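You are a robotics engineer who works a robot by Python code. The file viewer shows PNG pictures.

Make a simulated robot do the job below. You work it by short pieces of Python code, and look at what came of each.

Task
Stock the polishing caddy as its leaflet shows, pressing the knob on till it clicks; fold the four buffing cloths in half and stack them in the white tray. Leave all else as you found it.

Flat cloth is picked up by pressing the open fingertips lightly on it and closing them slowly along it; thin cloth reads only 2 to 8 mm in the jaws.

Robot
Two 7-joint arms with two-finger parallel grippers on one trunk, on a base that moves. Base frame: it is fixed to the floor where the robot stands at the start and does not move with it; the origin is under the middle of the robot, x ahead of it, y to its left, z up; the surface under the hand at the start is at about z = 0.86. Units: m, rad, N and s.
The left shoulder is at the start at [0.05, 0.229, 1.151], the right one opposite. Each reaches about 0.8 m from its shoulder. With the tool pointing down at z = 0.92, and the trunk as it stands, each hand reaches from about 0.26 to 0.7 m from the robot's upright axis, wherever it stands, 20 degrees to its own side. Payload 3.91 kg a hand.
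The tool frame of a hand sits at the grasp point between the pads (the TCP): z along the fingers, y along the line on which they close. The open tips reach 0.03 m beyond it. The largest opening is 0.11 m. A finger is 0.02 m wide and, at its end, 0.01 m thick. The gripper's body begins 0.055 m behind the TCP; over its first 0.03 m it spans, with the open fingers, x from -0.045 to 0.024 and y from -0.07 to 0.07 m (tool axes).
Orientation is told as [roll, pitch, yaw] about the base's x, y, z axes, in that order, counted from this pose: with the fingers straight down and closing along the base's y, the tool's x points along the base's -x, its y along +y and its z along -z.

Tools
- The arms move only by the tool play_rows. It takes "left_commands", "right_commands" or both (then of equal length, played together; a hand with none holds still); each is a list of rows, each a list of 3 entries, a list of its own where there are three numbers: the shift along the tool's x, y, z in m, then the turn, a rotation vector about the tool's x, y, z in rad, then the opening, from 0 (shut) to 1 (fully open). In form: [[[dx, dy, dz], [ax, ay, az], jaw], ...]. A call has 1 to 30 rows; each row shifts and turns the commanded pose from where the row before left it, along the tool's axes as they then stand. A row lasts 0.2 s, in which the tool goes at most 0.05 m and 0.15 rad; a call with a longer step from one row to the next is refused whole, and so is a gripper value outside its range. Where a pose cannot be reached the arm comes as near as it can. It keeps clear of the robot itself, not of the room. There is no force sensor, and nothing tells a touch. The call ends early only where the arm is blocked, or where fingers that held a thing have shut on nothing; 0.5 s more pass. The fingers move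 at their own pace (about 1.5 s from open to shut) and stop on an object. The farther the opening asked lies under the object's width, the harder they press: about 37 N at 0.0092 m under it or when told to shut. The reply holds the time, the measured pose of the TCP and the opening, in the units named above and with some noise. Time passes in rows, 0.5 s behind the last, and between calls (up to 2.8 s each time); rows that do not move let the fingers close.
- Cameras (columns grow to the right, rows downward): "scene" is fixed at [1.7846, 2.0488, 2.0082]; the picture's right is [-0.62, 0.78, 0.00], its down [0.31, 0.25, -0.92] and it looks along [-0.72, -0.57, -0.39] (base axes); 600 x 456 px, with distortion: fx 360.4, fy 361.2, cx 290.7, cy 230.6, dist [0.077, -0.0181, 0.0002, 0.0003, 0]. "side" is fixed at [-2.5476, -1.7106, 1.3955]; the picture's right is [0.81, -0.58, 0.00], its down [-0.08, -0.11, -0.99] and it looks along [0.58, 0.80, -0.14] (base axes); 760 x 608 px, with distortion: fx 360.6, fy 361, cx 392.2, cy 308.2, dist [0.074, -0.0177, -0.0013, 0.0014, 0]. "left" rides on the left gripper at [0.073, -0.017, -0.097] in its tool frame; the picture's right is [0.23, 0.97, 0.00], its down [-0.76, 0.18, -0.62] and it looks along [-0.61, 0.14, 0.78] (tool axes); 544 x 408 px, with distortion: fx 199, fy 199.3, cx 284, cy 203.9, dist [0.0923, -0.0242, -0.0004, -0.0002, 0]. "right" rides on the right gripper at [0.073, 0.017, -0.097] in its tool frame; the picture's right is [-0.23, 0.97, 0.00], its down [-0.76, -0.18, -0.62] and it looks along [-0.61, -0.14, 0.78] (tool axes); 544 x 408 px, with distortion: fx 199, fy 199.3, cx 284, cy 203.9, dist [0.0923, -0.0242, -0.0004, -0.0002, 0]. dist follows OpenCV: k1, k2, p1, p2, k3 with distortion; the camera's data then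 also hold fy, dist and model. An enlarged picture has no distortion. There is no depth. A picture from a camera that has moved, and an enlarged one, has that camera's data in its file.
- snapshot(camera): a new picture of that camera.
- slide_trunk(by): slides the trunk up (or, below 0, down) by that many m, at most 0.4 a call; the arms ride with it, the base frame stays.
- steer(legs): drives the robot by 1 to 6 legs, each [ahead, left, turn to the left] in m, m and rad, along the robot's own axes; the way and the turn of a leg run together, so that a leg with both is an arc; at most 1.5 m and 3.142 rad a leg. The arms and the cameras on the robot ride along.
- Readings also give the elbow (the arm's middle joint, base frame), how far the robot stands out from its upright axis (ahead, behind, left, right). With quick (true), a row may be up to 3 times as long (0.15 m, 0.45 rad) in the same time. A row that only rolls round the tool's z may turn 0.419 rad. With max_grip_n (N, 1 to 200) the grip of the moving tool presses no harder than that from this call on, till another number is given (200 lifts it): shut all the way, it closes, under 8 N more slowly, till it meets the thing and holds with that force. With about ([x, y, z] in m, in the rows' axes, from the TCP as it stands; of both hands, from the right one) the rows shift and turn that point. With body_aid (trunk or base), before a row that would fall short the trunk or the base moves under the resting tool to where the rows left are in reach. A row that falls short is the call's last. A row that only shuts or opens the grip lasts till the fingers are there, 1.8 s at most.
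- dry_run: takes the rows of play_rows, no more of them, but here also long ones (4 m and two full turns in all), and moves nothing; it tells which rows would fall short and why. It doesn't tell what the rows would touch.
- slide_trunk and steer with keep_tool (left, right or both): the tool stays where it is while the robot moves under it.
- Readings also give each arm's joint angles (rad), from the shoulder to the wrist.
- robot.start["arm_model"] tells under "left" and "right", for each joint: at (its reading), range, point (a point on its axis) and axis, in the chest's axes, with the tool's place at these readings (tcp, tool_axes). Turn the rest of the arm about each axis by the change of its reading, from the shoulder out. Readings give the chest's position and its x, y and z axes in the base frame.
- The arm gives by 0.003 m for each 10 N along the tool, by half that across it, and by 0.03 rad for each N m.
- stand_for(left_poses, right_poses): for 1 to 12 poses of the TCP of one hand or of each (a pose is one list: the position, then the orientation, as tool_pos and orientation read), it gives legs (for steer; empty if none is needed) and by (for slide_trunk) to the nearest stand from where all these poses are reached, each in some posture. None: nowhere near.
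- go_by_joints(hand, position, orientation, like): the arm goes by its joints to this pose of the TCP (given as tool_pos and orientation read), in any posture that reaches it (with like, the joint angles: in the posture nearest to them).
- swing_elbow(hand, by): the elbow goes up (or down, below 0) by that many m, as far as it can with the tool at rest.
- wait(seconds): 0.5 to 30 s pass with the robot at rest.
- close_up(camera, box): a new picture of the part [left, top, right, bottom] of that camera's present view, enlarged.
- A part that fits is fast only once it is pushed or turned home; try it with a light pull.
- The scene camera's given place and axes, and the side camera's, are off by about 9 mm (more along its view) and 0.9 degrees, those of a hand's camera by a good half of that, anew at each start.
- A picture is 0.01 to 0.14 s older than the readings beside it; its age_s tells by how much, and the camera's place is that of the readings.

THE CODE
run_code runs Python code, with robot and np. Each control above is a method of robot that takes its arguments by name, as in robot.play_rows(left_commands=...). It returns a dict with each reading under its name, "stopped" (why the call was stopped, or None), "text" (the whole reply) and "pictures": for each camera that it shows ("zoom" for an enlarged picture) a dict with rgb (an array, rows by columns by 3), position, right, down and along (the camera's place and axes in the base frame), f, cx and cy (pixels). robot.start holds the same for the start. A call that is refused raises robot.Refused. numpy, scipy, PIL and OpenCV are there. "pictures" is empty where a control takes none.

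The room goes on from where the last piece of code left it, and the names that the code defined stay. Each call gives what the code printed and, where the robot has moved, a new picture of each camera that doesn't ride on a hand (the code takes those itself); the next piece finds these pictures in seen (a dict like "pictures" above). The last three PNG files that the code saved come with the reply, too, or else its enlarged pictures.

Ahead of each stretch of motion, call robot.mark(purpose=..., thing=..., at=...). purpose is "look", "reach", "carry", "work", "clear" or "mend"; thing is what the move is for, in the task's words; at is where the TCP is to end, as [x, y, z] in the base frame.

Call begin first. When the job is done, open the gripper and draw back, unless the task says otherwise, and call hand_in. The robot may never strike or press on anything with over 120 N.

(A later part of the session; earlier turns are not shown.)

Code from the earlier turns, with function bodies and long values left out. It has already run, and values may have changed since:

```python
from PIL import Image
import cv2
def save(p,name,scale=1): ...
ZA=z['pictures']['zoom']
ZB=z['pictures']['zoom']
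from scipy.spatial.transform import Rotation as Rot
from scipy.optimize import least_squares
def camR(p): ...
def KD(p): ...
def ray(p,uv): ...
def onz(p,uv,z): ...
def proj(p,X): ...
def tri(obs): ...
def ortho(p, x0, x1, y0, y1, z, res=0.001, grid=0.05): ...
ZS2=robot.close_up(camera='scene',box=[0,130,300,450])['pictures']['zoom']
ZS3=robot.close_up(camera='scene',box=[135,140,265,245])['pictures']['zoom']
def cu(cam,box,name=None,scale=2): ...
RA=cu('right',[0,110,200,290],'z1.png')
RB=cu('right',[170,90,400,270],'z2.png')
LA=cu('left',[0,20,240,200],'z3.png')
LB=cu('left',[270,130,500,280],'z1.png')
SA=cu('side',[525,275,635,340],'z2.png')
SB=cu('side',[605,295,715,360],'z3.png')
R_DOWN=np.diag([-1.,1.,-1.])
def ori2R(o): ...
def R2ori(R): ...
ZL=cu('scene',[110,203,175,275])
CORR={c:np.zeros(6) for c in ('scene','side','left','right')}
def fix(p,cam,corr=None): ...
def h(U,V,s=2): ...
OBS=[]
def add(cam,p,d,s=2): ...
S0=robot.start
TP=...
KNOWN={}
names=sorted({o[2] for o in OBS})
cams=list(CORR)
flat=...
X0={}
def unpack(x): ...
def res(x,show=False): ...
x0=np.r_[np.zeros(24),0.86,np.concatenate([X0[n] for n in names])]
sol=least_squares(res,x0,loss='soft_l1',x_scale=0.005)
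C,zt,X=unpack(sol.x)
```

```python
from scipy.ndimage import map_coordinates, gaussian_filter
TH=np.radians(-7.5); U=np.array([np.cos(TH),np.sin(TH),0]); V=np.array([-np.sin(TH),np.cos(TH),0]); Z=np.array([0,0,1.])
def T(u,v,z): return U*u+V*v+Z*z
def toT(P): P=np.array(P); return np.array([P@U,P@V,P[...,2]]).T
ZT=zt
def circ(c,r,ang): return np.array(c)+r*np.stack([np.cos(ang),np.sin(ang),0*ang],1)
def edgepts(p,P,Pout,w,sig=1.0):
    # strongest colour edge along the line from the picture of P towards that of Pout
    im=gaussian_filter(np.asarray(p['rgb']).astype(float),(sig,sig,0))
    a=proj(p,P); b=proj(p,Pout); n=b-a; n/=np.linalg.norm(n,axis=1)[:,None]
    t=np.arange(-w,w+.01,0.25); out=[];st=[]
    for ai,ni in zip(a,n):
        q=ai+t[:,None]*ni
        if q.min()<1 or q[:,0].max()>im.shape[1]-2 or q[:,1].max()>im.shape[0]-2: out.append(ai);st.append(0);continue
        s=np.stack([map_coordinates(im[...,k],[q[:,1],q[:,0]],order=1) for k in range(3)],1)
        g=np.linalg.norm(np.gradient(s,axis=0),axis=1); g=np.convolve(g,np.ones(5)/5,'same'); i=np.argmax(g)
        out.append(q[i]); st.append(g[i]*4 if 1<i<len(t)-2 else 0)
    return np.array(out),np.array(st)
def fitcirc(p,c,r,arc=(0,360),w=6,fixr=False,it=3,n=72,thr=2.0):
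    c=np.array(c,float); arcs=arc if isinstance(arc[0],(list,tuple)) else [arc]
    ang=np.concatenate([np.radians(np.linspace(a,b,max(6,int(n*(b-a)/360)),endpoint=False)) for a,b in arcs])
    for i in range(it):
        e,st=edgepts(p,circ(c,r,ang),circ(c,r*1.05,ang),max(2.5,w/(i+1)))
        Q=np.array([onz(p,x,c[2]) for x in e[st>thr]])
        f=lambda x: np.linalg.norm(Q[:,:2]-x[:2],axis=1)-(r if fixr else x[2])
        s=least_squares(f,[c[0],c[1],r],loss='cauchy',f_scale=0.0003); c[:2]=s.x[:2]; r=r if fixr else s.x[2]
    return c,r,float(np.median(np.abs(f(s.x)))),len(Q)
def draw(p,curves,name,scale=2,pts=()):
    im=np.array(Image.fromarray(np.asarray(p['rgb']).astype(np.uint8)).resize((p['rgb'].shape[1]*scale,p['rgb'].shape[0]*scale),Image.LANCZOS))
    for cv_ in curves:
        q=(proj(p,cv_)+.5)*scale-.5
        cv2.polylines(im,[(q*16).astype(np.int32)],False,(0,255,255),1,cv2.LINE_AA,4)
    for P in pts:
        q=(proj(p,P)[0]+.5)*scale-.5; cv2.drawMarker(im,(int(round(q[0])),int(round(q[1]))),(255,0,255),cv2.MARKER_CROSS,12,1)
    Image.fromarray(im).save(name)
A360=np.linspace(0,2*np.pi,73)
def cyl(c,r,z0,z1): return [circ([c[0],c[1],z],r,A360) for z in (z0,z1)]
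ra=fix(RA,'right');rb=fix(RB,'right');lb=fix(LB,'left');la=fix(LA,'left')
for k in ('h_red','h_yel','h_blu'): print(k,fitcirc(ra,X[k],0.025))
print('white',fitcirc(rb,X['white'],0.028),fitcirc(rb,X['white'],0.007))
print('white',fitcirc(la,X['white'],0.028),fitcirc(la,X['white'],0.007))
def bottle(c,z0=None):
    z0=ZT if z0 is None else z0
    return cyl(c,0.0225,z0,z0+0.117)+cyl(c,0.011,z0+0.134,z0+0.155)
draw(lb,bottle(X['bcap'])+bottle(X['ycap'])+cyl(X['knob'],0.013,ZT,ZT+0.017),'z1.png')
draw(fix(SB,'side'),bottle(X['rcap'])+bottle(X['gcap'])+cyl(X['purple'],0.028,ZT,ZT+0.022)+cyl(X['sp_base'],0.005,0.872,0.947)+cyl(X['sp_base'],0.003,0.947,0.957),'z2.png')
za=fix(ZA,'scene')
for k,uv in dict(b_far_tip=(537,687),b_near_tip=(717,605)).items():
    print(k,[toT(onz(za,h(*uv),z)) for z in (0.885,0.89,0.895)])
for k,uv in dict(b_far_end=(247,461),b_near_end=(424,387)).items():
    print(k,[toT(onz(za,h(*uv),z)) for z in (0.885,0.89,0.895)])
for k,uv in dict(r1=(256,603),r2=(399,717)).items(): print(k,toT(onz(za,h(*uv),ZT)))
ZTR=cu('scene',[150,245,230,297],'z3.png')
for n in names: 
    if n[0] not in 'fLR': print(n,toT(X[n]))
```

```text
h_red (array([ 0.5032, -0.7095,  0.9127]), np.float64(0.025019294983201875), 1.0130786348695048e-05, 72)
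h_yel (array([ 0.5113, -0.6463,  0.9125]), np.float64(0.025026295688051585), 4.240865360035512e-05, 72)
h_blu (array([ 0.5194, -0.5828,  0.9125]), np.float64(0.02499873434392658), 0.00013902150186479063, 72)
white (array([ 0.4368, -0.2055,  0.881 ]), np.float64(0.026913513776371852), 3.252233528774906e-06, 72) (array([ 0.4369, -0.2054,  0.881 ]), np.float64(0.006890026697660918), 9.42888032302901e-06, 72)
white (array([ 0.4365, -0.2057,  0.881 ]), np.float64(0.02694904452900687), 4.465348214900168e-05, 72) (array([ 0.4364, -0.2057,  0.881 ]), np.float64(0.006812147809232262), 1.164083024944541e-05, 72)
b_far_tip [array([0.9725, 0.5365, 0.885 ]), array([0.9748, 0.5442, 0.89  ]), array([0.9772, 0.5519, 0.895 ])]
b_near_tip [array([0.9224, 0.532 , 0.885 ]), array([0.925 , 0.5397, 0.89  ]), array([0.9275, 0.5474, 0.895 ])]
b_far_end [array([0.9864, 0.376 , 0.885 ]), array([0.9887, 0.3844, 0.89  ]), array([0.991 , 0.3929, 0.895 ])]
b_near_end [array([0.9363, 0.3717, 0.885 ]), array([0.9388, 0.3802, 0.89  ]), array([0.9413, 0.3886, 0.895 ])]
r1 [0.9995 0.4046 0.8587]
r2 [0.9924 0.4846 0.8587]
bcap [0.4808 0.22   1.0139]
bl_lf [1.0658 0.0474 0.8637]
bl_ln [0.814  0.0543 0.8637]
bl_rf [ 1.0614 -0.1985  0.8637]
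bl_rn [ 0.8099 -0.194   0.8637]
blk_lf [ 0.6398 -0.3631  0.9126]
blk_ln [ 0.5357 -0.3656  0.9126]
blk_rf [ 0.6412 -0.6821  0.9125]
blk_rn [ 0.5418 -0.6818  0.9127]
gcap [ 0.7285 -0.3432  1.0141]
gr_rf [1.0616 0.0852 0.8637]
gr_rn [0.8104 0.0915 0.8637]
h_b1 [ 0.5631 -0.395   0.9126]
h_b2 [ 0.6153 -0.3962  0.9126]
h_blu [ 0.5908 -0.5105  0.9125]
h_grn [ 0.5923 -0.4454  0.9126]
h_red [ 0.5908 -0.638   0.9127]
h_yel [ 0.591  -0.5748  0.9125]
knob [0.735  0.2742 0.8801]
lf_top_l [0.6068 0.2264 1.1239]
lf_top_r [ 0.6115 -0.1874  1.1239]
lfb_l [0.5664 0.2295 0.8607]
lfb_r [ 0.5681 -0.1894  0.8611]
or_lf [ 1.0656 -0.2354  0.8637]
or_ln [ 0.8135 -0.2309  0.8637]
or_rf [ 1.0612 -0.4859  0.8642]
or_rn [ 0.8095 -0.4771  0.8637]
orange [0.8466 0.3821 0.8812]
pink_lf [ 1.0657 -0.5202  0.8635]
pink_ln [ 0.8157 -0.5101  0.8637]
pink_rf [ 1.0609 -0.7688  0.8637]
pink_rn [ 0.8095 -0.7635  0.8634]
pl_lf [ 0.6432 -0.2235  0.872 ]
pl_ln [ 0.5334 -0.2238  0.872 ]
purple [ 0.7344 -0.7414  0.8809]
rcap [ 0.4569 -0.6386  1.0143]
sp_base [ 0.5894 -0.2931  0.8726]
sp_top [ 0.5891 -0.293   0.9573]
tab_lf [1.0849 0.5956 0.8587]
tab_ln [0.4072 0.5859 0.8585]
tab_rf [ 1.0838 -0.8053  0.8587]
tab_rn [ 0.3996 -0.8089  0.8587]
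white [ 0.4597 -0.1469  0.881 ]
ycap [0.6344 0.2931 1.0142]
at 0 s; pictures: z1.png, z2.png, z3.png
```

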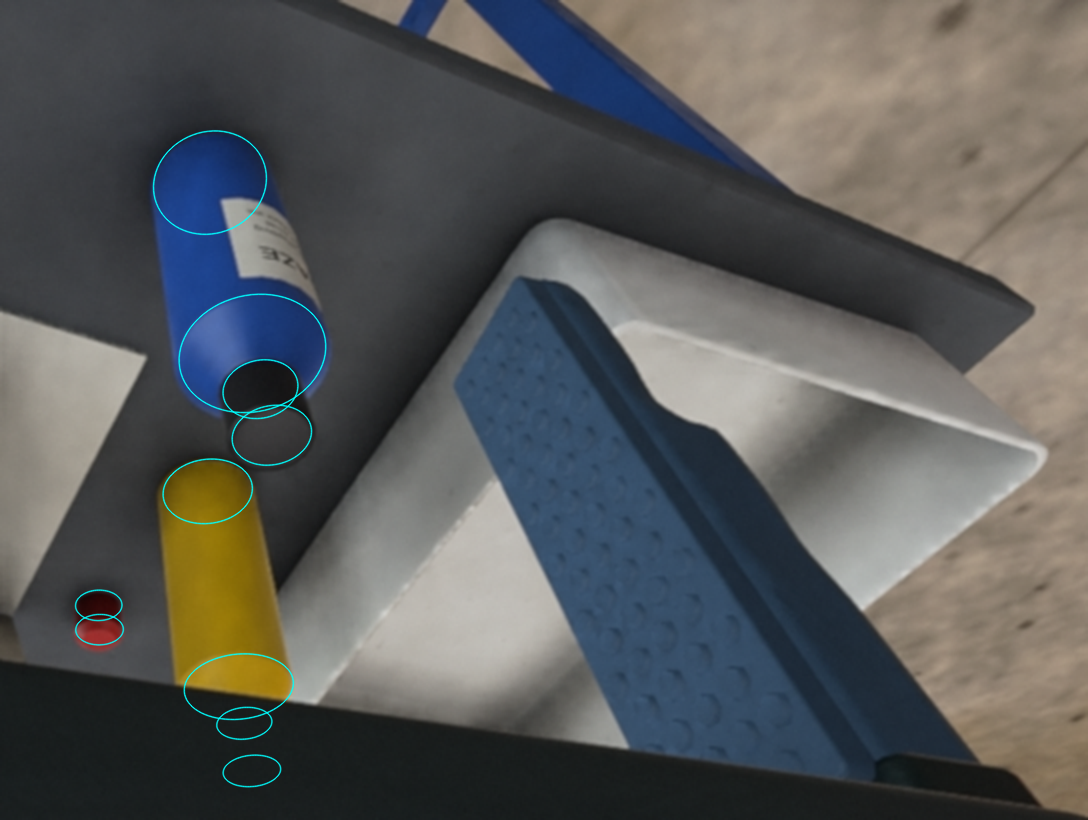

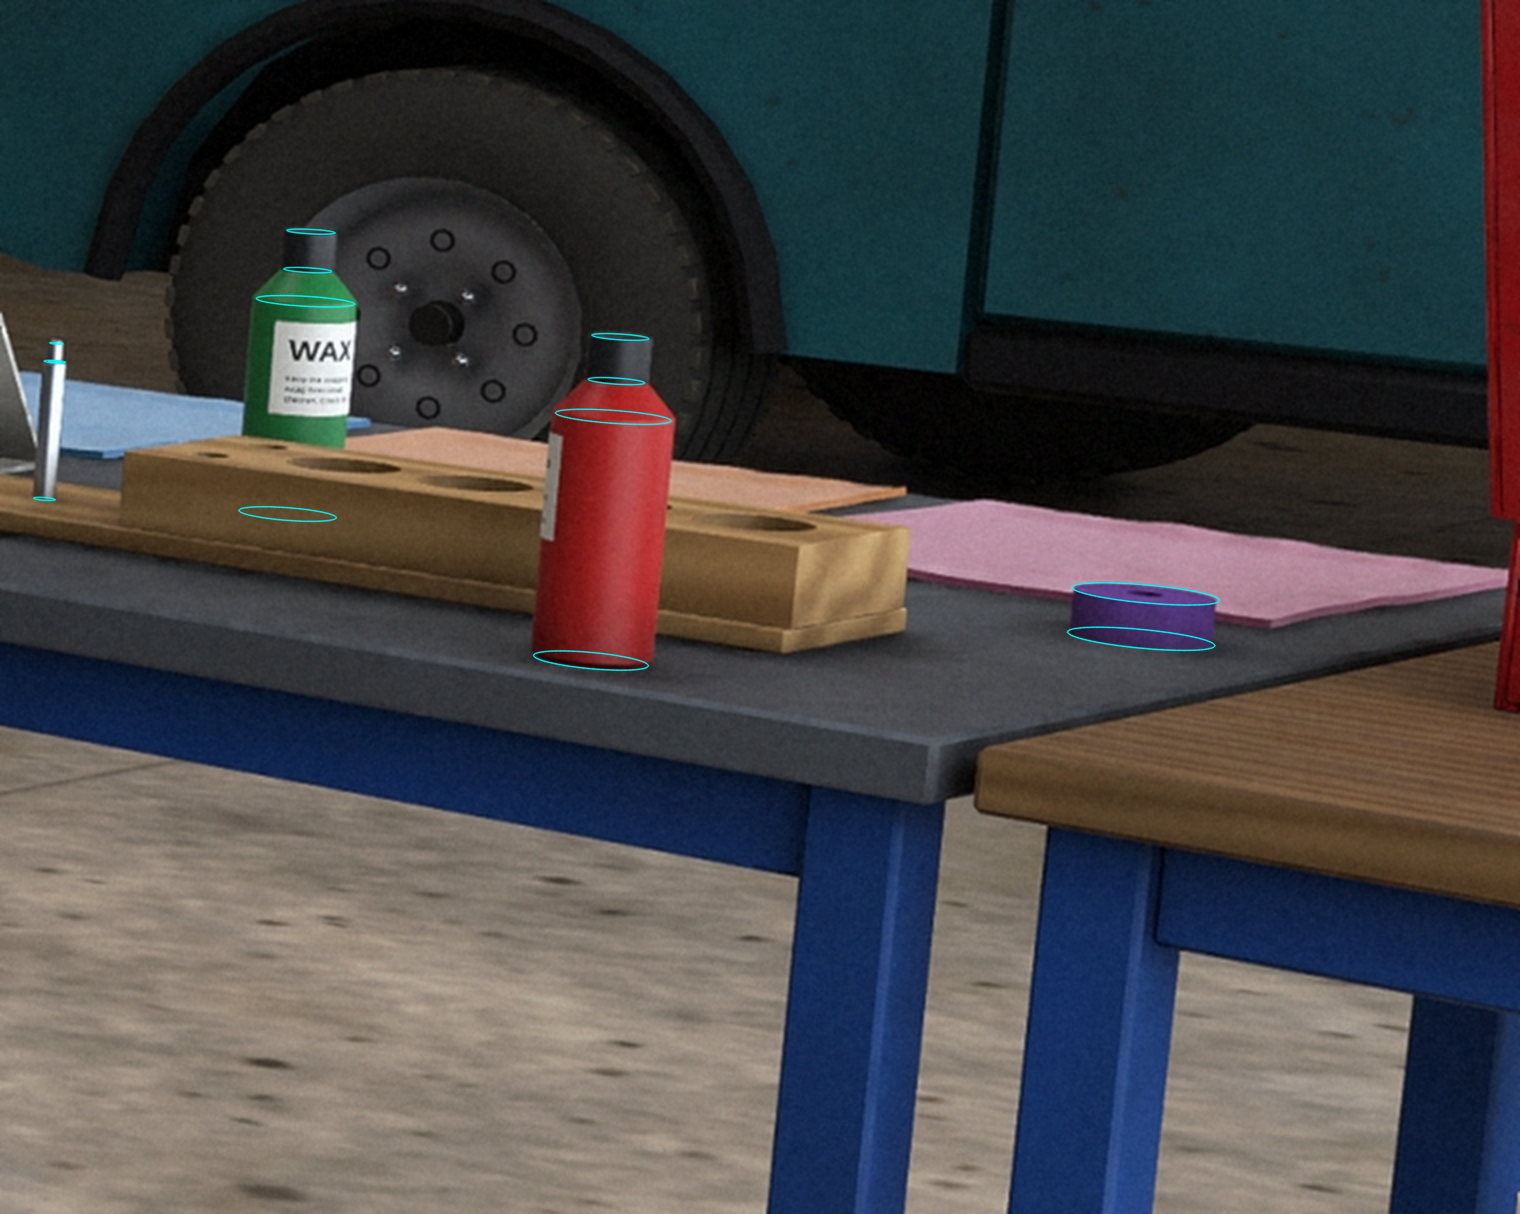

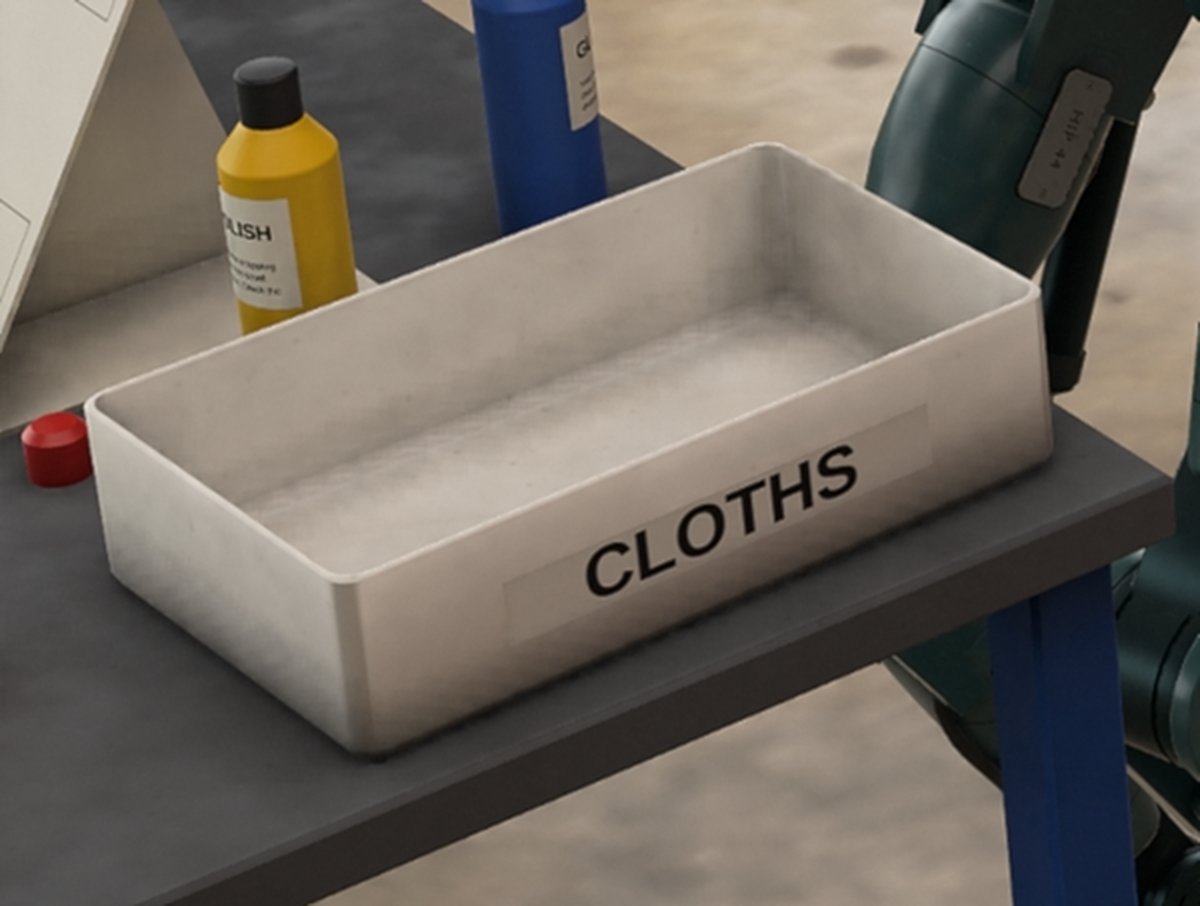

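```python
AM=robot.start['arm_model']
def fk(hand,q,full=False):
    m=AM[hand]; R=np.eye(3); t=np.zeros(3); pts=[]; axs=[]
    for i in range(7):
        a=np.array(m['axis'][i]);a=a/np.linalg.norm(a); p=np.array(m['point'][i])
        pts.append(R@p+t); axs.append(R@a)
        Ri=Rot.from_rotvec(a*(q[i]-m['at'][i])).as_matrix()
        t=R@(p-Ri@p)+t; R=R@Ri
    P=R@np.array(m['tcp'])+t; Rt=R@np.array(m['tool_axes']).T
    return (P,Rt,np.array(pts),np.array(axs)) if full else (P,Rt)
def ik(hand,P,R,q0,iters=60,mid=0.0):
    m=AM[hand]; lo,hi=np.array(m['range']).T; q=np.array(q0,float)
    for i in range(iters):
        p,Rt,pts,axs=fk(hand,q,True)
        e=np.r_[P-p,0.3*Rot.from_matrix(R@Rt.T).as_rotvec()]
        J=np.vstack([np.cross(axs,p-pts).T,0.3*axs.T])
        Ji=J.T@np.linalg.inv(J@J.T+1e-4*np.eye(6))
        dq=Ji@e
        s=(q-(lo+hi)/2)/((hi-lo)/2)
        if i<iters-8: dq+=(np.eye(7)-Ji@J)@(-0.15*s**7-mid*s)
        n=np.abs(dq).max(); dq*=min(1,0.3/max(n,1e-9))
        q=np.clip(q+dq,lo+0.02,hi-0.02)
    p,Rt,pts,axs=fk(hand,q,True)
    err=np.linalg.norm(P-p)+0.3*np.linalg.norm(Rot.from_matrix(R@Rt.T).as_rotvec())
    return q,err,float(np.min(np.minimum(q-lo,hi-q))),pts[3]
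def RZ(a): return Rot.from_euler('z',a).as_matrix()
def TR(yaw=0,tilt=0,roll=0):
    # tool orientation: yaw (deg, from the table's u axis), tilt about the closing line (+ = fingers lean away from the camera side)
    return RZ(TH+np.radians(yaw))@Rot.from_euler('y',-np.radians(tilt)).as_matrix()@R_DOWN@RZ(np.radians(roll))
def inchest(stand,P,R):
    u,v,hd,zc=stand; Rc=RZ(TH+np.radians(hd)); return Rc.T@(P-T(u,v,zc)),Rc.T@R
def chk(hand,stand,poses,q0,steps=6,verbose=True):
    q=np.array(q0,float); out=[]
    for P,R in poses:
        Pc,Rc=inchest(stand,P,R); p0,R0_=fk(hand,q); rv=Rot.from_matrix(R0_.T@Rc).as_rotvec()
        for s in np.linspace(0,1,steps+1)[1:]:
            q,err,mg,el=ik(hand,p0+(Pc-p0)*s,R0_@Rot.from_rotvec(rv*s).as_matrix(),q,iters=14 if s<1 else 30)
        if verbose: print(hand,toT(P).round(3),'err %.4f margin %.2f'%(err,mg),q.round(2),'elbow',toT(RZ(TH+np.radians(stand[2]))@el+T(stand[0],stand[1],stand[3])).round(2))
        out.append((err,mg))
    return q if verbose else (q,out)
ST=dict(robot.start)
CMD={}
def sync(r=None,hands=('left','right')):
    if r is not None: ST.update({k:v for k,v in r.items() if k not in('pictures',)})
    for a in hands: CMD[a]=[np.array(ST[a+'_tool_pos'],float),ori2R(ST[a+'_orientation']),CMD[a][2] if a in CMD else 1.0]
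sync()
def meas(a): return np.array(ST[a+'_tool_pos'],float),ori2R(ST[a+'_orientation'])
def W(P=None,R=None,jaw=None,v=0.045,w=0.14): return dict(P=P,R=R,jaw=jaw,v=v,w=w)
def path(a,wps,smooth=3,start=None):
    P,R,j=start or CMD[a]; P=np.array(P); sub=4; Ps=[P];Qs=[Rot.from_matrix(R).as_quat()];Js=[j]
    for w in wps:
        P2=P if w['P'] is None else np.array(w['P'],float); R2=R if w['R'] is None else w['R']; j=j if w['jaw'] is None else w['jaw']
        rv=Rot.from_matrix(R.T@R2).as_rotvec()
        n=max(1,int(np.ceil(sub*max(np.linalg.norm(P2-P)/w['v'],np.linalg.norm(rv)/w['w']))))
        for s in np.arange(1,n+1)/n:
            Ps.append(P+(P2-P)*s); q=Rot.from_matrix(R@Rot.from_rotvec(rv*s).as_matrix()).as_quat()
            Qs.append(q if q@Qs[-1]>0 else -q); Js.append(j)
        P,R=P2,R2
    k=max(1,int(smooth*sub)); A=np.hstack([np.array(Ps),np.array(Qs)])
    A=np.vstack([np.repeat(A[:1],k-1,0),A,np.repeat(A[-1:],k-1+sub,0)])
    A=np.stack([np.convolve(A[:,i],np.ones(k)/k,'valid') for i in range(7)],1)
    N=int(np.ceil((len(Ps)+k-2)/sub)); out=[]
    for i in range(1,N+1):
        x=A[min(i*sub,len(A)-1)]
        out.append((x[:3],Rot.from_quat(x[3:]).as_matrix(),Js[int(np.clip(i*sub-k//2,1,len(Js)-1))]))
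    out[-1]=(P,R,j)
    return out
def torows(start,poses):
    P,R=start[0],start[1]; rows=[]
    for P2,R2,j in poses:
        rows.append([[float(x) for x in R.T@(P2-P)],[float(x) for x in Rot.from_matrix(R.T@R2).as_rotvec()],float(j)]); P,R=P2,R2
    return rows
def report(hands=('left','right')):
    for a in hands:
        P,R=meas(a); print(a,'uvz',toT(P),'off cmd mm',(toT(P-CMD[a][0])*1000).round(1),'rot',(toT(Rot.from_matrix(R@CMD[a][1].T).as_rotvec())).round(4),'gap',ST[a+'_finger_gap'],'q',np.array(ST[a+'_joint angles']).round(2),'elbow',toT(ST[a+'_elbow']).round(2))
    b=ST['robot x, y, heading']; print('t',ST['time'],'base',toT([b[0],b[1],0])[:2],'hd %.1f'%np.degrees(b[2]-TH),'chest',toT(ST['chest position']))
def pad(left,right):
    d={a:list(p) for a,p in (('left',left),('right',right)) if p}
    n=max(len(p) for p in d.values())
    for a in d: d[a]+= [d[a][-1]]*(n-len(d[a]))
    return d,n
def dry(left=None,right=None,every=1):
    d,n=pad(left,right); every=max(every,int(np.ceil(n/30)))
    idx=sorted(set(list(range(every-1,n,every))+[n-1]))
    r=robot.dry_run(**{a+'_commands':torows(CMD[a],[d[a][i] for i in idx]) for a in d}); print('DRY',n,r['text']); return r
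def play(left=None,right=None,quiet=False,**kw):
    d,n=pad(left,right); nc=int(np.ceil(n/30)); m=int(np.ceil(n/nc))
    for i in range(0,n,m):
        r=robot.play_rows(**{a+'_commands':torows(CMD[a],d[a][i:i+m]) for a in d},**kw)
        ST.update({k:v for k,v in r.items() if k!='pictures'})
        for a in d: CMD[a]=list(d[a][min(i+m,n)-1])
        if r['stopped']:
            print('STOPPED',r['stopped'],r['text']); report(d); sync(hands=d); raise RuntimeError('stopped')
    if not quiet: report(d)
    return r
qL=S0['left_joint angles'];qR=S0['right_joint angles']
st1=(0.15,0.12,0,1.23)
qL1=chk('left',st1,[(T(0.55,0.31,1.12),TR(-60,20)),(T(0.634,0.32,1.06),TR(-90,20)),(T(0.634,0.293,0.98),TR(-90,20)),(T(0.634,0.30,1.07),TR(-90,20)),(T(0.48,0.33,1.12),TR(-90,20))],qL)
qR1=chk('right',st1,[(T(0.47,0.1,1.1),TR(60,20)),(T(0.481,0.19,1.06),TR(90,20)),(T(0.481,0.22,0.98),TR(90,20)),(T(0.45,0.0,1.12),TR(90,20))],qR)
st2=(0.17,-0.5,0,1.23)
chk('left',st2,[(T(0.48,-0.33,1.12),TR(-90,20)),(T(0.591,-0.575,1.05),TR(-90,20)),(T(0.591,-0.575,0.99),TR(-90,20))],qL1)
chk('right',st2,[(T(0.45,-0.62,1.12),TR(90,20)),(T(0.591,-0.51,1.05),TR(90,20)),(T(0.591,-0.51,0.99),TR(90,20))],qR1)
r=dry(left=path('left',[W(T(0.45,0.31,1.12),TR(-60,20))]));print({k:v for k,v in r.items() if k!='text'})
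```

```text
left [0.55 0.31 1.12] err 0.0393 margin 0.02 [ 1.57  1.09 -1.32  2.15 -1.45  1.43 -2.98] elbow [0.36 0.61 1.23]
left [0.634 0.32  1.06 ] err 0.2819 margin 0.02 [ 1.19  0.83 -1.01  1.69 -1.55  1.61 -2.98] elbow [0.41 0.57 1.16]
left [0.634 0.293 0.98 ] err 0.2829 margin 0.02 [ 1.2   0.82 -1.28  1.67 -1.58  1.35 -2.98] elbow [0.41 0.56 1.15]
left [0.634 0.3   1.07 ] err 0.2659 margin 0.02 [ 1.23  0.79 -1.04  1.69 -1.54  1.62 -2.98] elbow [0.42 0.56 1.16]
left [0.48 0.33 1.12] err 0.1739 margin 0.02 [ 0.76  0.83 -0.29  2.27 -1.44  1.99 -2.98] elbow [0.36 0.57 1.09]
right [0.47 0.1  1.1 ] err 0.0465 margin 0.02 [-1.04  2.55  1.27  2.3  -1.48  0.98 -2.42] elbow [ 0.43 -0.27  1.36]
right [0.481 0.19  1.06 ] err 0.2245 margin 0.02 [-1.13  2.55  1.27  2.07 -1.41  0.88 -2.98] elbow [ 0.44 -0.27  1.34]
right [0.481 0.22  0.98 ] err 0.3398 margin 0.02 [-1.13  2.55  1.12  2.07 -1.66  0.72 -2.79] elbow [ 0.45 -0.27  1.34]
right [ 0.45 -0.    1.12] err 0.1228 margin 0.02 [-1.13  2.15  1.46  2.39 -1.22  1.21 -2.98] elbow [ 0.37 -0.36  1.31]
left [ 0.48 -0.33  1.12] err 0.1131 margin 0.02 [ 0.84  0.77 -0.41  2.36 -1.45  1.99 -2.98] elbow [ 0.4  -0.06  1.09]
left [ 0.591 -0.575  1.05 ] err 0.0958 margin 0.02 [ 1.51  0.24 -1.51  1.66 -1.57  1.28 -2.98] elbow [ 0.53 -0.22  1.21]
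left [ 0.591 -0.575  0.99 ] err 0.0993 margin 0.02 [ 1.51  0.23 -1.7   1.64 -1.58  1.09 -2.98] elbow [ 0.53 -0.22  1.21]
right [ 0.45 -0.62  1.12] err 0.1027 margin 0.02 [-1.13  2.13  1.47  2.45 -1.22  1.21 -2.98] elbow [ 0.39 -0.98  1.31]
right [ 0.591 -0.51   1.05 ] err 0.2491 margin 0.02 [-1.13  2.55  1.26  1.88 -1.26  0.95 -2.98] elbow [ 0.46 -0.89  1.34]
right [ 0.591 -0.51   0.99 ] err 0.2888 margin 0.02 [-1.13  2.55  1.12  1.88 -1.32  0.78 -2.98] elbow [ 0.47 -0.89  1.34]
DRY 12 left hand would fall short: row 8, 9, 10, 11 (row 8: joint 7 at its end (1 is at the shoulder); short by 0.004 m and 0.035 rad; another posture of the arm reaches the last pose; with body_aid the robot looks for a place from which the rows are in reach)
{'stopped': None, 'left hand would fall short': 'row 8, 9, 10, 11 (row 8: joint 7 at its end (1 is at the shoulder); short by 0.004 m and 0.035 rad; another posture of the arm reaches the last pose; with body_aid the robot looks for a place from which the rows are in reach)', 'pictures': {}}
at 0 s; pictures: scene, side
```

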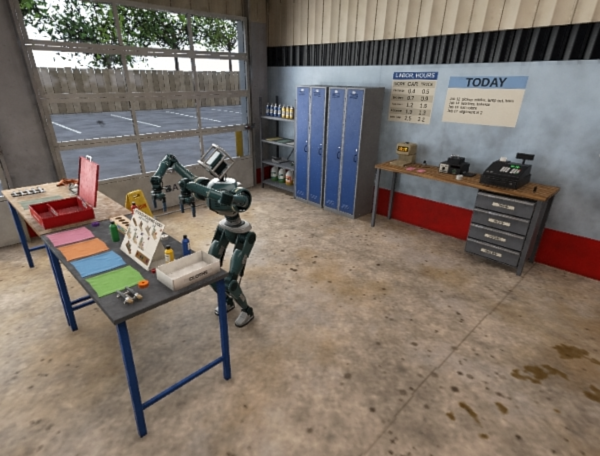

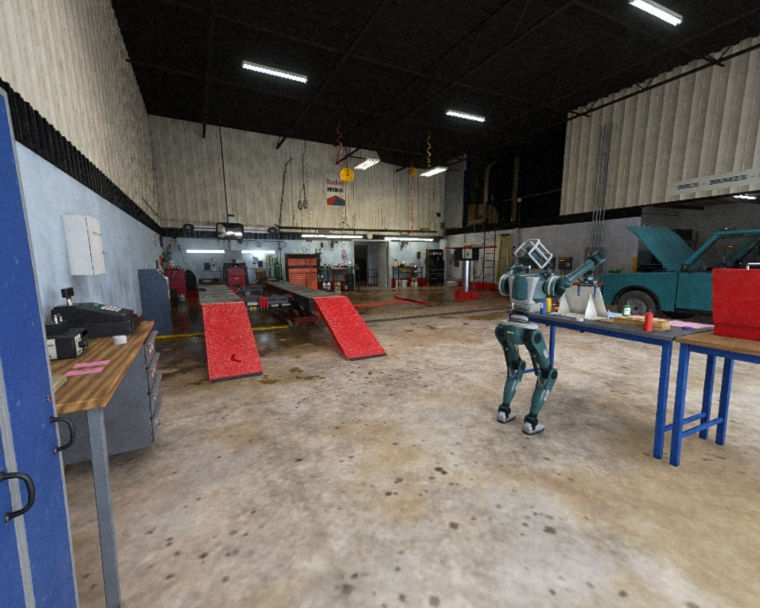

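```python
rng=np.random.default_rng(0)
def fams(hand,stand,P,R,n=25):
    lo,hi=np.array(AM[hand]['range']).T; Pc,Rc=inchest(stand,P,R); out=[]
    for i in range(n):
        q,err,mg,el=ik(hand,Pc,Rc,lo+(hi-lo)*rng.random(7),iters=70,mid=0.02)
        if err<1e-3 and all(np.abs(q-o[0]).max()>0.4 for o in out): out.append((q,mg,el))
    for q,mg,el in sorted(out,key=lambda o:-o[1]): print(hand,q.round(2),'margin %.2f'%mg,'elbow(chest)',el.round(2))
    return out
for zc in (1.152,1.23):
    st1=(0.15,0.12,0,zc); print(zc)
    fams('left',st1,T(0.634,0.293,1.05),TR(-80,18))
    fams('right',st1,T(0.481,0.22,1.05),TR(55,18))
```

```text
1.152
left [ 1.94  0.82 -1.83  1.71 -1.15  1.29  2.57] margin 0.43 elbow(chest) [0.26 0.44 0.08]
left [ 1.49  0.81 -1.21  1.71  1.71 -1.6  -0.48] margin 0.41 elbow(chest) [ 0.28  0.44 -0.01]
left [ 1.58  0.83 -1.34  1.71 -1.38  1.53  2.65] margin 0.35 elbow(chest) [0.27 0.44 0.01]
left [-0.92  2.42  0.91  1.71  2.23 -1.09 -0.7 ] margin 0.15 elbow(chest) [0.25 0.42 0.14]
left [-0.79  2.51  0.71  1.71 -0.73  0.99  2.33] margin 0.05 elbow(chest) [0.24 0.4  0.17]
right [ 1.89  0.11 -1.58  1.92  1.64 -1.28  0.88] margin 0.52 elbow(chest) [ 0.34 -0.24  0.1 ]
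right [ 1.8   0.11 -1.51  1.92 -1.57  1.37 -2.26] margin 0.51 elbow(chest) [ 0.35 -0.24  0.07]
1.23
left [ 1.23  0.8  -1.1   1.74  1.53 -1.55 -0.52] margin 0.46 elbow(chest) [ 0.27  0.44 -0.07]
left [ 1.83  0.83 -1.91  1.74 -1.25  1.13  2.56] margin 0.44 elbow(chest) [0.27 0.44 0.05]
left [ 1.34  0.83 -1.26  1.74 -1.55  1.46  2.62] margin 0.38 elbow(chest) [ 0.27  0.45 -0.05]
left [-1.02  2.45  0.8   1.74  2.17 -0.89 -0.71] margin 0.12 elbow(chest) [0.27 0.42 0.12]
left [-0.92  2.54  0.64  1.74 -0.8   0.8   2.32] margin 0.03 elbow(chest) [0.27 0.4  0.15]
right [ 1.76  0.09 -1.72  1.96 -1.7   1.18 -2.19] margin 0.49 elbow(chest) [ 0.36 -0.24  0.06]
right [ 1.43  0.1  -1.46  1.95  1.24 -1.51  0.87] margin 0.49 elbow(chest) [ 0.36 -0.24 -0.04]
at 0 s; pictures: none, as the robot has not moved
```

```python
st1=(0.12,0.12,0,1.23)
nomL=[1.4,0.8,-1.2,1.9,1.6,-1.55,-0.3]; nomR=[1.5,0.3,-1.4,1.95,1.4,-1.5,0.6]
PLc,RLc=inchest(st1,T(0.50,0.42,1.13),TR(-75,18)); PRc,RRc=inchest(st1,T(0.465,0.195,1.10),TR(55,18))
qLt,e,mg,el=ik('left',PLc,RLc,nomL); print(qLt,e,mg,el,PLc)
qRt,e,mg,el=ik('right',PRc,RRc,nomR); print(qRt,e,mg,el,PRc)
for a,q0,q1 in (('left',qL,qLt),('right',qR,qRt)):
    p0=fk(a,q0)[0];p1=fk(a,q1)[0]
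    for s in np.linspace(0,1,11):
        P,R,pts,ax=fk(a,np.array(q0)*(1-s)+q1*s,True)
        d=p1-p0; k=np.clip((P-p0)@d/(d@d),0,1)
        print(a,round(s,1),(P+[0,0,1.23]).round(2),'dev %.2f'%np.linalg.norm(P-p0-k*d),'z axis',R[:,2].round(2),'wrist',(pts[5]+[0,0,1.23]).round(2),'elbow',(pts[3]+[0,0,1.23]).round(2))
```

```text
[ 1.4722  1.3649 -1.1837  2.0576  1.868  -1.5752 -0.5801] 3.5210559725402185e-16 0.43196555457048436 [ 0.1319  0.5287 -0.0005] [ 0.38  0.3  -0.1 ]
[ 1.7235  0.1986 -1.5367  1.9755  1.5006 -1.358   0.8443] 8.019125129486664e-16 0.5377965398078526 [ 0.3542 -0.2705  0.0475] [ 0.345  0.075 -0.13 ]
left 0.0 [0.41 0.08 1.22] dev 0.00 z axis [-0.01 -0.   -1.  ] wrist [0.41 0.08 1.41] elbow [0.31 0.36 1.34]
left 0.1 [0.37 0.03 1.23] dev 0.06 z axis [-0.22 -0.43 -0.87] wrist [0.42 0.11 1.4 ] elbow [0.31 0.38 1.32]
left 0.2 [ 0.36 -0.01  1.29] dev 0.12 z axis [-0.31 -0.78 -0.54] wrist [0.42 0.14 1.39] elbow [0.3  0.4  1.31]
left 0.3 [ 0.38 -0.01  1.35] dev 0.16 z axis [-0.21 -0.97 -0.14] wrist [0.42 0.17 1.38] elbow [0.28 0.43 1.29]
left 0.4 [0.43 0.02 1.41] dev 0.20 z axis [ 0.06 -0.98  0.19] wrist [0.42 0.2  1.37] elbow [0.27 0.45 1.28]
left 0.5 [0.5  0.07 1.42] dev 0.22 z axis [ 0.42 -0.85  0.32] wrist [0.42 0.23 1.36] elbow [0.25 0.46 1.26]
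left 0.6 [0.55 0.14 1.39] dev 0.23 z axis [ 0.73 -0.66  0.2 ] wrist [0.41 0.26 1.35] elbow [0.23 0.48 1.25]
left 0.7 [0.57 0.2  1.32] dev 0.22 z axis [ 0.87 -0.47 -0.11] wrist [0.4  0.29 1.34] elbow [0.21 0.5  1.24]
left 0.8 [0.54 0.25 1.23] dev 0.17 z axis [ 0.79 -0.35 -0.5 ] wrist [0.39 0.31 1.33] elbow [0.18 0.51 1.24]
left 0.9 [0.47 0.28 1.16] dev 0.09 z axis [ 0.5  -0.31 -0.81] wrist [0.38 0.34 1.32] elbow [0.16 0.52 1.23]
left 1.0 [0.38 0.3  1.13] dev 0.00 z axis [ 0.08 -0.3  -0.95] wrist [0.36 0.36 1.31] elbow [0.13 0.53 1.23]
right 0.0 [ 0.4  -0.27  1.17] dev 0.00 z axis [-0.  0. -1.] wrist [ 0.4  -0.27  1.36] elbow [ 0.16 -0.43  1.44]
right 0.1 [ 0.42 -0.27  1.2 ] dev 0.04 z axis [ 0.22  0.44 -0.87] wrist [ 0.38 -0.36  1.37] elbow [ 0.11 -0.48  1.4 ]
right 0.2 [ 0.44 -0.28  1.24] dev 0.09 z axis [ 0.48  0.7  -0.52] wrist [ 0.35 -0.42  1.34] elbow [ 0.07 -0.52  1.35]
right 0.3 [ 0.47 -0.31  1.28] dev 0.14 z axis [ 0.68  0.72 -0.12] wrist [ 0.34 -0.45  1.3 ] elbow [ 0.06 -0.53  1.28]
right 0.4 [ 0.51 -0.33  1.29] dev 0.17 z axis [0.8  0.58 0.15] wrist [ 0.36 -0.44  1.26] elbow [ 0.08 -0.54  1.22]
right 0.5 [ 0.55 -0.31  1.27] dev 0.18 z axis [0.87 0.46 0.2 ] wrist [ 0.38 -0.39  1.23] elbow [ 0.12 -0.53  1.17]
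right 0.6 [ 0.58 -0.23  1.24] dev 0.19 z axis [0.88 0.47 0.08] wrist [ 0.41 -0.32  1.23] elbow [ 0.18 -0.5   1.14]
right 0.7 [ 0.57 -0.11  1.22] dev 0.20 z axis [ 0.78  0.61 -0.13] wrist [ 0.42 -0.23  1.24] elbow [ 0.25 -0.45  1.14]
right 0.8 [0.51 0.   1.19] dev 0.17 z axis [ 0.56  0.72 -0.41] wrist [ 0.41 -0.13  1.26] elbow [ 0.3  -0.4   1.17]
right 0.9 [0.43 0.07 1.15] dev 0.09 z axis [ 0.31  0.62 -0.72] wrist [ 0.37 -0.04  1.28] elbow [ 0.34 -0.34  1.22]
right 1.0 [0.34 0.08 1.1 ] dev 0.00 z axis [ 0.18  0.25 -0.95] wrist [0.31 0.03 1.28] elbow [ 0.35 -0.27  1.28]
at 0 s; pictures: none, as the robot has not moved
```

```python
def upd(r):
    sync(r)
    if r['stopped']: print('STOPPED',r['stopped'],r['text'])
    return r
def mark(purpose,thing,P): robot.mark(purpose=purpose,thing=thing,at=[float(x) for x in P])
def gbj(a,P,R,like): return upd(robot.go_by_joints(hand=a,position=[float(x) for x in P],orientation=[float(x) for x in R2ori(R)],like=[float(x) for x in like]))
PLc,RLc=inchest(st1,T(0.54,0.36,1.12),TR(-75,18)); PRc,RRc=inchest(st1,T(0.455,0.18,1.11),TR(55,18))
qLt=ik('left',PLc,RLc,nomL)[0]; qRt=ik('right',PRc,RRc,nomR)[0]
mark('reach','yellow and blue bottles',T(0.634,0.293,0.98))
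upd(robot.slide_trunk(by=0.078)); report()
c=np.array(ST['chest position'])
gbj('left',c+PLc,RLc,qLt); report(['left'])
mark('reach','blue bottle',T(0.481,0.22,0.98))
c=np.array(ST['chest position'])
gbj('right',c+PRc,RRc,qRt); report()
```

```text
left uvz [0.3933 0.131  1.2182] off cmd mm [0. 0. 0.] rot [0. 0. 0.] gap 0.11 q [ 1.96  0.48 -1.48  1.72 -1.17  1.78 -1.84] elbow [0.26 0.39 1.34]
right uvz [ 0.432  -0.2118  1.1692] off cmd mm [0. 0. 0.] rot [0. 0. 0.] gap 0.11 q [-0.41  2.4   0.5   1.95 -0.88  1.26 -2.5 ] elbow [ 0.22 -0.41  1.44]
t 1.5 base [-0.0012  0.0039] hd 7.5 chest [0.0003 0.0001 1.2292]
left uvz [0.3854 0.2931 1.1186] off cmd mm [0. 0. 0.] rot [0. 0. 0.] gap 0.11 q [ 1.5   1.14 -1.25  1.98  1.78 -1.53 -0.44] elbow [0.13 0.52 1.23]
t 6.3 base [-0.0012  0.0039] hd 7.5 chest [-0.      0.0001  1.2296]
Traceback (most recent call last):
  File "code13", line 16, in <module>
    gbj('right',c+PRc,RRc,qRt); report()
    ~~~^^^^^^^^^^^^^^^^^^^^^^^
  File "code13", line 7, in gbj
    def gbj(a,P,R,like): return upd(robot.go_by_joints(hand=a,position=[float(x) for x in P],orientation=[float(x) for x in R2ori(R)],like=[float(x) for x in like]))
                                    ~~~~~~~~~~~~~~~~~~^^^^^^^^^^^^^^^^^^^^^^^^^^^^^^^^^^^^^^^^^^^^^^^^^^^^^^^^^^^^^^^^^^^^^^^^^^^^^^^^^^^^^^^^^^^^^^^^^^^^^^^^^^^^^^
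Refused: it found no way there; nothing moved
at 6 s; pictures: scene, side
```

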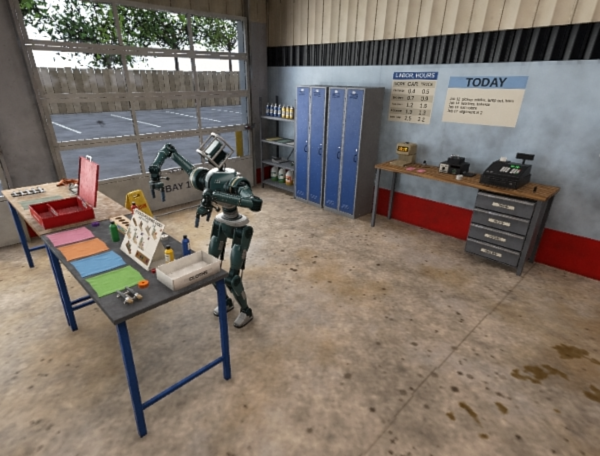

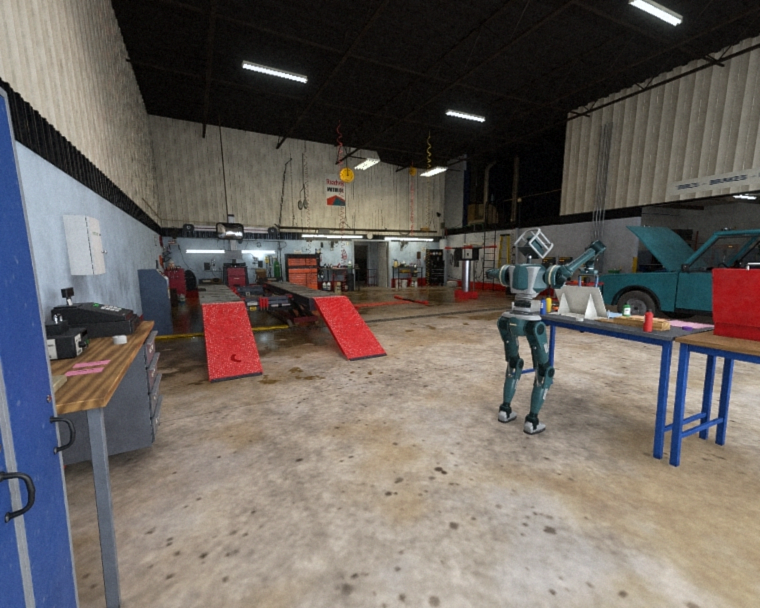

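```python
def swing(a,q0,q1):
    p0=fk(a,q0)[0];p1=fk(a,q1)[0]; d=p1-p0; dev=0; zmin=9; xmax=0
    for s in np.linspace(0,1,21):
        P,R=fk(a,np.array(q0)*(1-s)+q1*s); k=np.clip((P-p0)@d/(d@d),0,1)
        dev=max(dev,np.linalg.norm(P-p0-k*d)); zmin=min(zmin,P[2]); xmax=max(xmax,P[0])
    return dev,zmin+1.23,xmax
q0=ST['right_joint angles']
for P,yaw,tilt in (([0.335,0.06,-0.12],55,18),([0.37,0.0,-0.08],50,18),([0.40,-0.05,-0.06],45,18),([0.40,-0.1,-0.06],40,18),([0.38,0.03,-0.06],55,18),([0.42,0.0,-0.05],55,25),([0.36,-0.05,-0.08],45,18)):
    R=RZ(-TH)@TR(yaw,tilt); q,e,mg,el=ik('right',np.array(P),R,nomR)
    print(P,yaw,tilt,q.round(2),round(mg,2),np.round(swing('right',q0,q),3))
```

```text
[0.335, 0.06, -0.12] 55 18 [ 1.75  0.24 -1.52  2.04  1.53 -1.36  0.86] 0.47 [0.199 1.11  0.566]
[0.37, 0.0, -0.08] 50 18 [ 1.83  0.44 -1.49  2.05  1.65 -1.41  0.76] 0.47 [0.205 1.15  0.565]
[0.4, -0.05, -0.06] 45 18 [ 1.86  0.59 -1.48  2.02  1.71 -1.44  0.68] 0.49 [0.222 1.17  0.567]
[0.4, -0.1, -0.06] 40 18 [ 1.87  0.75 -1.48  2.09  1.71 -1.47  0.68] 0.42 [0.222 1.17  0.552]
[0.38, 0.03, -0.06] 55 18 [ 1.86  0.35 -1.47  1.92  1.71 -1.41  0.64] 0.6 [0.224 1.17  0.587]
[0.42, 0.0, -0.05] 55 25 [ 1.77  0.49 -1.39  1.92  1.62 -1.38  0.52] 0.59 [0.229 1.17  0.588]
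[0.36, -0.05, -0.08] 45 18 [ 1.84  0.61 -1.48  2.18  1.67 -1.42  0.81] 0.33 [0.198 1.15  0.54 ]
at 6 s; pictures: none, as the robot has not moved
```

```python
cands=[]
for P in ([0.335,0.06,-0.12],[0.33,0.0,-0.12],[0.33,-0.08,-0.10],[0.33,-0.16,-0.10],[0.31,0.03,-0.1]):
  for yaw,tilt in ((55,18),(40,18),(55,30)):
    for nom in ([1.0,0.4,-0.9,2.1,1.0,-1.8,0.7],[1.4,0.3,-1.3,2.1,1.3,-1.55,0.8],[2.1,0.3,-1.8,2.1,1.8,-1.1,0.8],[2.5,0.6,-2.1,2.1,2.1,-0.9,0.8]):
        R=RZ(-TH)@TR(yaw,tilt); q,e,mg,el=ik('right',np.array(P),R,nom,iters=15)
        if e<1e-3: cands.append((swing('right',q0,q),P,yaw,tilt,q,mg,el))
for s,P,yaw,tilt,q,mg,el in sorted(cands,key=lambda c:c[0][0])[:25]: print(np.round(s,3),P,yaw,tilt,q.round(2),round(mg,2),el.round(2))
```

```text
[0.15  1.11  0.522] [0.33, 0.0, -0.12] 55 30 [ 1.44  0.51 -1.27  2.34  1.26 -1.47  0.83] 0.17 [ 0.33 -0.36 -0.03]
[0.153 1.11  0.532] [0.33, 0.0, -0.12] 55 30 [ 1.17  0.4  -1.03  2.34  1.15 -1.72  0.73] 0.17 [ 0.32 -0.33 -0.1 ]
[0.154 1.13  0.469] [0.33, -0.08, -0.1] 55 30 [ 2.09  0.87 -1.82  2.45  1.59 -0.99  0.67] 0.07 [ 0.24 -0.45  0.1 ]
[0.154 1.13  0.46 ] [0.33, -0.16, -0.1] 55 30 [ 2.34  1.19 -2.1   2.48  1.74 -0.98  0.3 ] 0.03 [ 0.15 -0.51  0.08]
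[0.159 1.13  0.463] [0.33, -0.16, -0.1] 55 30 [ 2.11  1.23 -1.85  2.48  1.71 -1.07  0.31] 0.03 [ 0.16 -0.51  0.06]
[0.161 1.13  0.537] [0.31, 0.03, -0.1] 55 30 [ 1.27  0.28 -1.07  2.32  1.19 -1.76  0.87] 0.2 [ 0.34 -0.3  -0.08]
[0.162 1.13  0.495] [0.33, -0.08, -0.1] 55 30 [ 1.41  0.82 -1.12  2.45  1.45 -1.45  0.64] 0.07 [ 0.27 -0.44 -0.03]
[0.163 1.13  0.478] [0.33, -0.16, -0.1] 40 18 [ 2.4   0.98 -2.11  2.43  1.8  -1.12  0.65] 0.08 [ 0.18 -0.48  0.13]
[0.166 1.13  0.526] [0.31, 0.03, -0.1] 55 30 [ 1.51  0.37 -1.26  2.32  1.29 -1.52  0.95] 0.2 [ 0.35 -0.32 -0.01]
[0.168 1.13  0.453] [0.33, -0.08, -0.1] 55 30 [ 2.34  0.8  -2.08  2.45  1.65 -0.8   0.66] 0.07 [ 0.22 -0.44  0.15]
[0.168 1.13  0.484] [0.33, -0.16, -0.1] 55 18 [ 2.34  1.02 -2.06  2.39  1.87 -1.13  0.31] 0.12 [ 0.18 -0.48  0.12]
[0.168 1.11  0.56 ] [0.335, 0.06, -0.12] 55 30 [ 1.22  0.21 -1.12  2.19  1.07 -1.72  0.78] 0.29 [ 0.34 -0.28 -0.1 ]
[0.168 1.13  0.475] [0.33, -0.16, -0.1] 55 30 [ 1.31  1.18 -0.99  2.48  1.61 -1.36  0.34] 0.03 [ 0.18 -0.51 -0.02]
[0.169 1.13  0.505] [0.33, -0.08, -0.1] 55 30 [ 1.12  0.67 -0.81  2.45  1.36 -1.71  0.6 ] 0.07 [ 0.28 -0.41 -0.1 ]
[0.17  1.13  0.483] [0.33, -0.16, -0.1] 40 18 [ 2.18  1.03 -1.87  2.43  1.75 -1.25  0.68] 0.08 [ 0.2  -0.48  0.1 ]
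[0.171 1.13  0.498] [0.33, -0.08, -0.1] 55 18 [ 2.1   0.74 -1.79  2.33  1.78 -1.15  0.6 ] 0.19 [ 0.26 -0.42  0.12]
[0.173 1.11  0.548] [0.33, 0.0, -0.12] 40 18 [ 1.55  0.38 -1.33  2.21  1.41 -1.63  1.11] 0.3 [ 0.35 -0.33 -0.  ]
[0.173 1.11  0.548] [0.33, 0.0, -0.12] 55 18 [ 1.52  0.42 -1.3   2.2   1.45 -1.58  0.8 ] 0.31 [ 0.34 -0.34 -0.01]
[0.173 1.13  0.493] [0.33, -0.08, -0.1] 40 18 [ 2.16  0.69 -1.83  2.35  1.73 -1.16  0.93] 0.16 [ 0.26 -0.41  0.14]
[0.173 1.11  0.551] [0.335, 0.06, -0.12] 55 30 [ 1.47  0.3  -1.32  2.19  1.2  -1.48  0.89] 0.33 [ 0.35 -0.3  -0.03]
[0.174 1.13  0.487] [0.33, -0.16, -0.1] 55 18 [ 2.13  1.06 -1.83  2.39  1.81 -1.24  0.35] 0.12 [ 0.19 -0.49  0.08]
[0.177 1.11  0.554] [0.33, 0.0, -0.12] 40 18 [ 1.36  0.32 -1.16  2.21  1.31 -1.83  1.07] 0.18 [ 0.35 -0.31 -0.06]
[0.178 1.11  0.554] [0.33, 0.0, -0.12] 55 18 [ 1.31  0.34 -1.11  2.2   1.35 -1.79  0.77] 0.21 [ 0.34 -0.32 -0.07]
[0.179 1.13  0.486] [0.33, -0.16, -0.1] 55 30 [ 0.92  0.99 -0.54  2.48  1.53 -1.63  0.34] 0.03 [ 0.2  -0.48 -0.09]
[0.179 1.11  0.481] [0.33, 0.0, -0.12] 55 30 [ 2.06  0.52 -1.85  2.34  1.43 -0.92  0.96] 0.17 [ 0.3  -0.37  0.13]
at 6 s; pictures: none, as the robot has not moved
```

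```python
P=np.array([0.33,0.0,-0.12]);R=RZ(-TH)@TR(55,28); q=ik('right',P,R,[1.4,0.45,-1.25,2.3,1.26,-1.5,0.83],iters=15)[0]
c=np.array(ST['chest position'])
mark('reach','blue bottle',T(0.481,0.22,0.98))
gbj('right',c+P,R,q); report()
def base_now():
    c=np.array(ST['chest position']); ax=np.array(ST['chest axes']); return c[:2],np.arctan2(ax[0][1],ax[0][0])
def legs_to(pts,arc=True):
    p,hd=base_now(); legs=[]
    for u,v,h_ in pts:
        p2=T(u,v,0)[:2]; dh=(TH+np.radians(h_)-hd+np.pi)%(2*np.pi)-np.pi
        d=RZ(-hd)[:2,:2]@(p2-p)
        if arc and abs(dh)>1e-4: d=np.linalg.solve(np.array([[np.sin(dh),-(1-np.cos(dh))],[1-np.cos(dh),np.sin(dh)]])/dh,d)
        legs.append([float(d[0]),float(d[1]),float(dh)]); p,hd=p2,hd+dh
    return legs
lg=legs_to([(0.12,0.12,0)]); print(lg)
mark('reach','yellow and blue bottles',T(0.634,0.293,0.98))
r=upd(robot.steer(legs=lg)); report(); print(r['text'])
```

```text
Traceback (most recent call last):
  File "code16", line 5, in <module>
    gbj('right',c+P,R,q); report()
    ~~~^^^^^^^^^^^^^^^^^
  File "code13", line 7, in gbj
    def gbj(a,P,R,like): return upd(robot.go_by_joints(hand=a,position=[float(x) for x in P],orientation=[float(x) for x in R2ori(R)],like=[float(x) for x in like]))
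                                    ~~~~~~~~~~~~~~~~~~^^^^^^^^^^^^^^^^^^^^^^^^^^^^^^^^^^^^^^^^^^^^^^^^^^^^^^^^^^^^^^^^^^^^^^^^^^^^^^^^^^^^^^^^^^^^^^^^^^^^^^^^^^^^^^
Refused: it found no way there; nothing moved
at 6 s; pictures: scene, side
```

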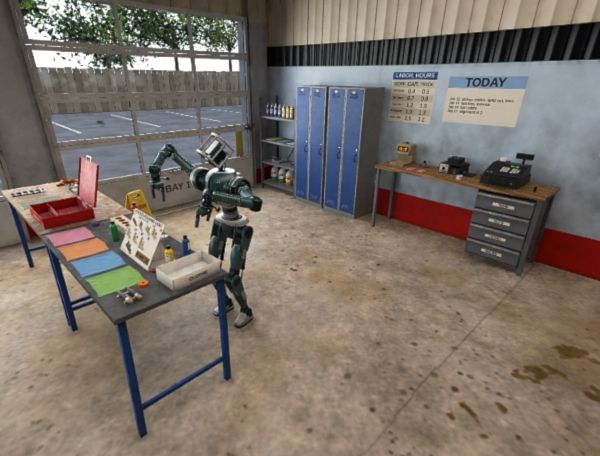

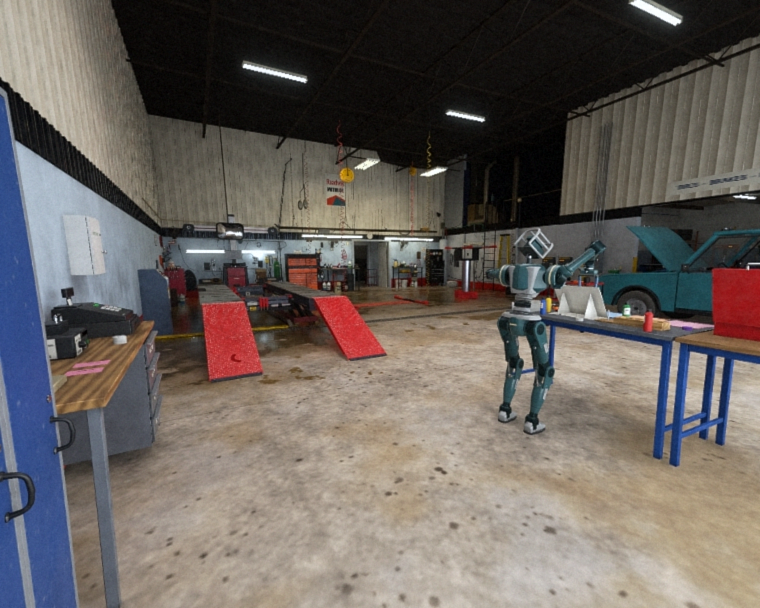

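```python
c=np.array(ST['chest position'])
for P,yaw,tilt in (([0.33,0,-0.12],55,28),([0.335,0.06,-0.12],55,18),([0.40,0.0,-0.1],55,18),([0.40,-0.15,-0.1],30,18),([0.40,-0.25,-0.1],0,0),([0.45,0.06,-0.12],55,18)):
    R=RZ(-TH)@TR(yaw,tilt); print(P,yaw,tilt)
    dry(right=path('right',[W(c+np.array(P),R)]))
    print('   ',robot.stand_for(right_poses=[[float(x) for x in np.r_[c+np.array(P),R2ori(R)]]])['text'])
```

```text
[0.33, 0, -0.12] 55 28
DRY 11 right hand would fall short: row 9, 10 (row 9: joint 1, 2 at its end (1 is at the shoulder); short by 0.004 m and 0.017 rad; another posture of the arm reaches the last pose; with body_aid the robot looks for a place from which the rows are in reach)
    legs: []
by: 0.0
[0.335, 0.06, -0.12] 55 18
DRY 11 right hand would fall short: row 7, 8, 9, 10 (row 7: joint 1, 2 at its end (1 is at the shoulder); short by 0.027 m and 0.07 rad; another posture of the arm reaches the last pose; with body_aid the robot looks for a place from which the rows are in reach)
    legs: []
by: 0.0
[0.4, 0.0, -0.1] 55 18
DRY 10 right hand would fall short: row 8, 9, 10 (row 8: joint 1, 2 at its end (1 is at the shoulder); short by 0.027 m and 0.087 rad; another posture of the arm reaches the last pose; with body_aid the robot looks for a place from which the rows are in reach)
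    legs: []
by: 0.0
[0.4, -0.15, -0.1] 30 18
DRY 8 every row is in reach
    legs: []
by: 0.0
[0.4, -0.25, -0.1] 0 0
DRY 4 every row is in reach
    legs: []
by: 0.0
[0.45, 0.06, -0.12] 55 18
DRY 11 right hand would fall short: row 6, 7, 8, 9, 10 (row 6: joint 1, 2 at its end (1 is at the shoulder); short by 0.011 m and 0.035 rad; another posture of the arm reaches the last pose; with body_aid the robot looks for a place from which the rows are in reach)
    legs: []
by: 0.0
at 6 s; pictures: scene, side
```

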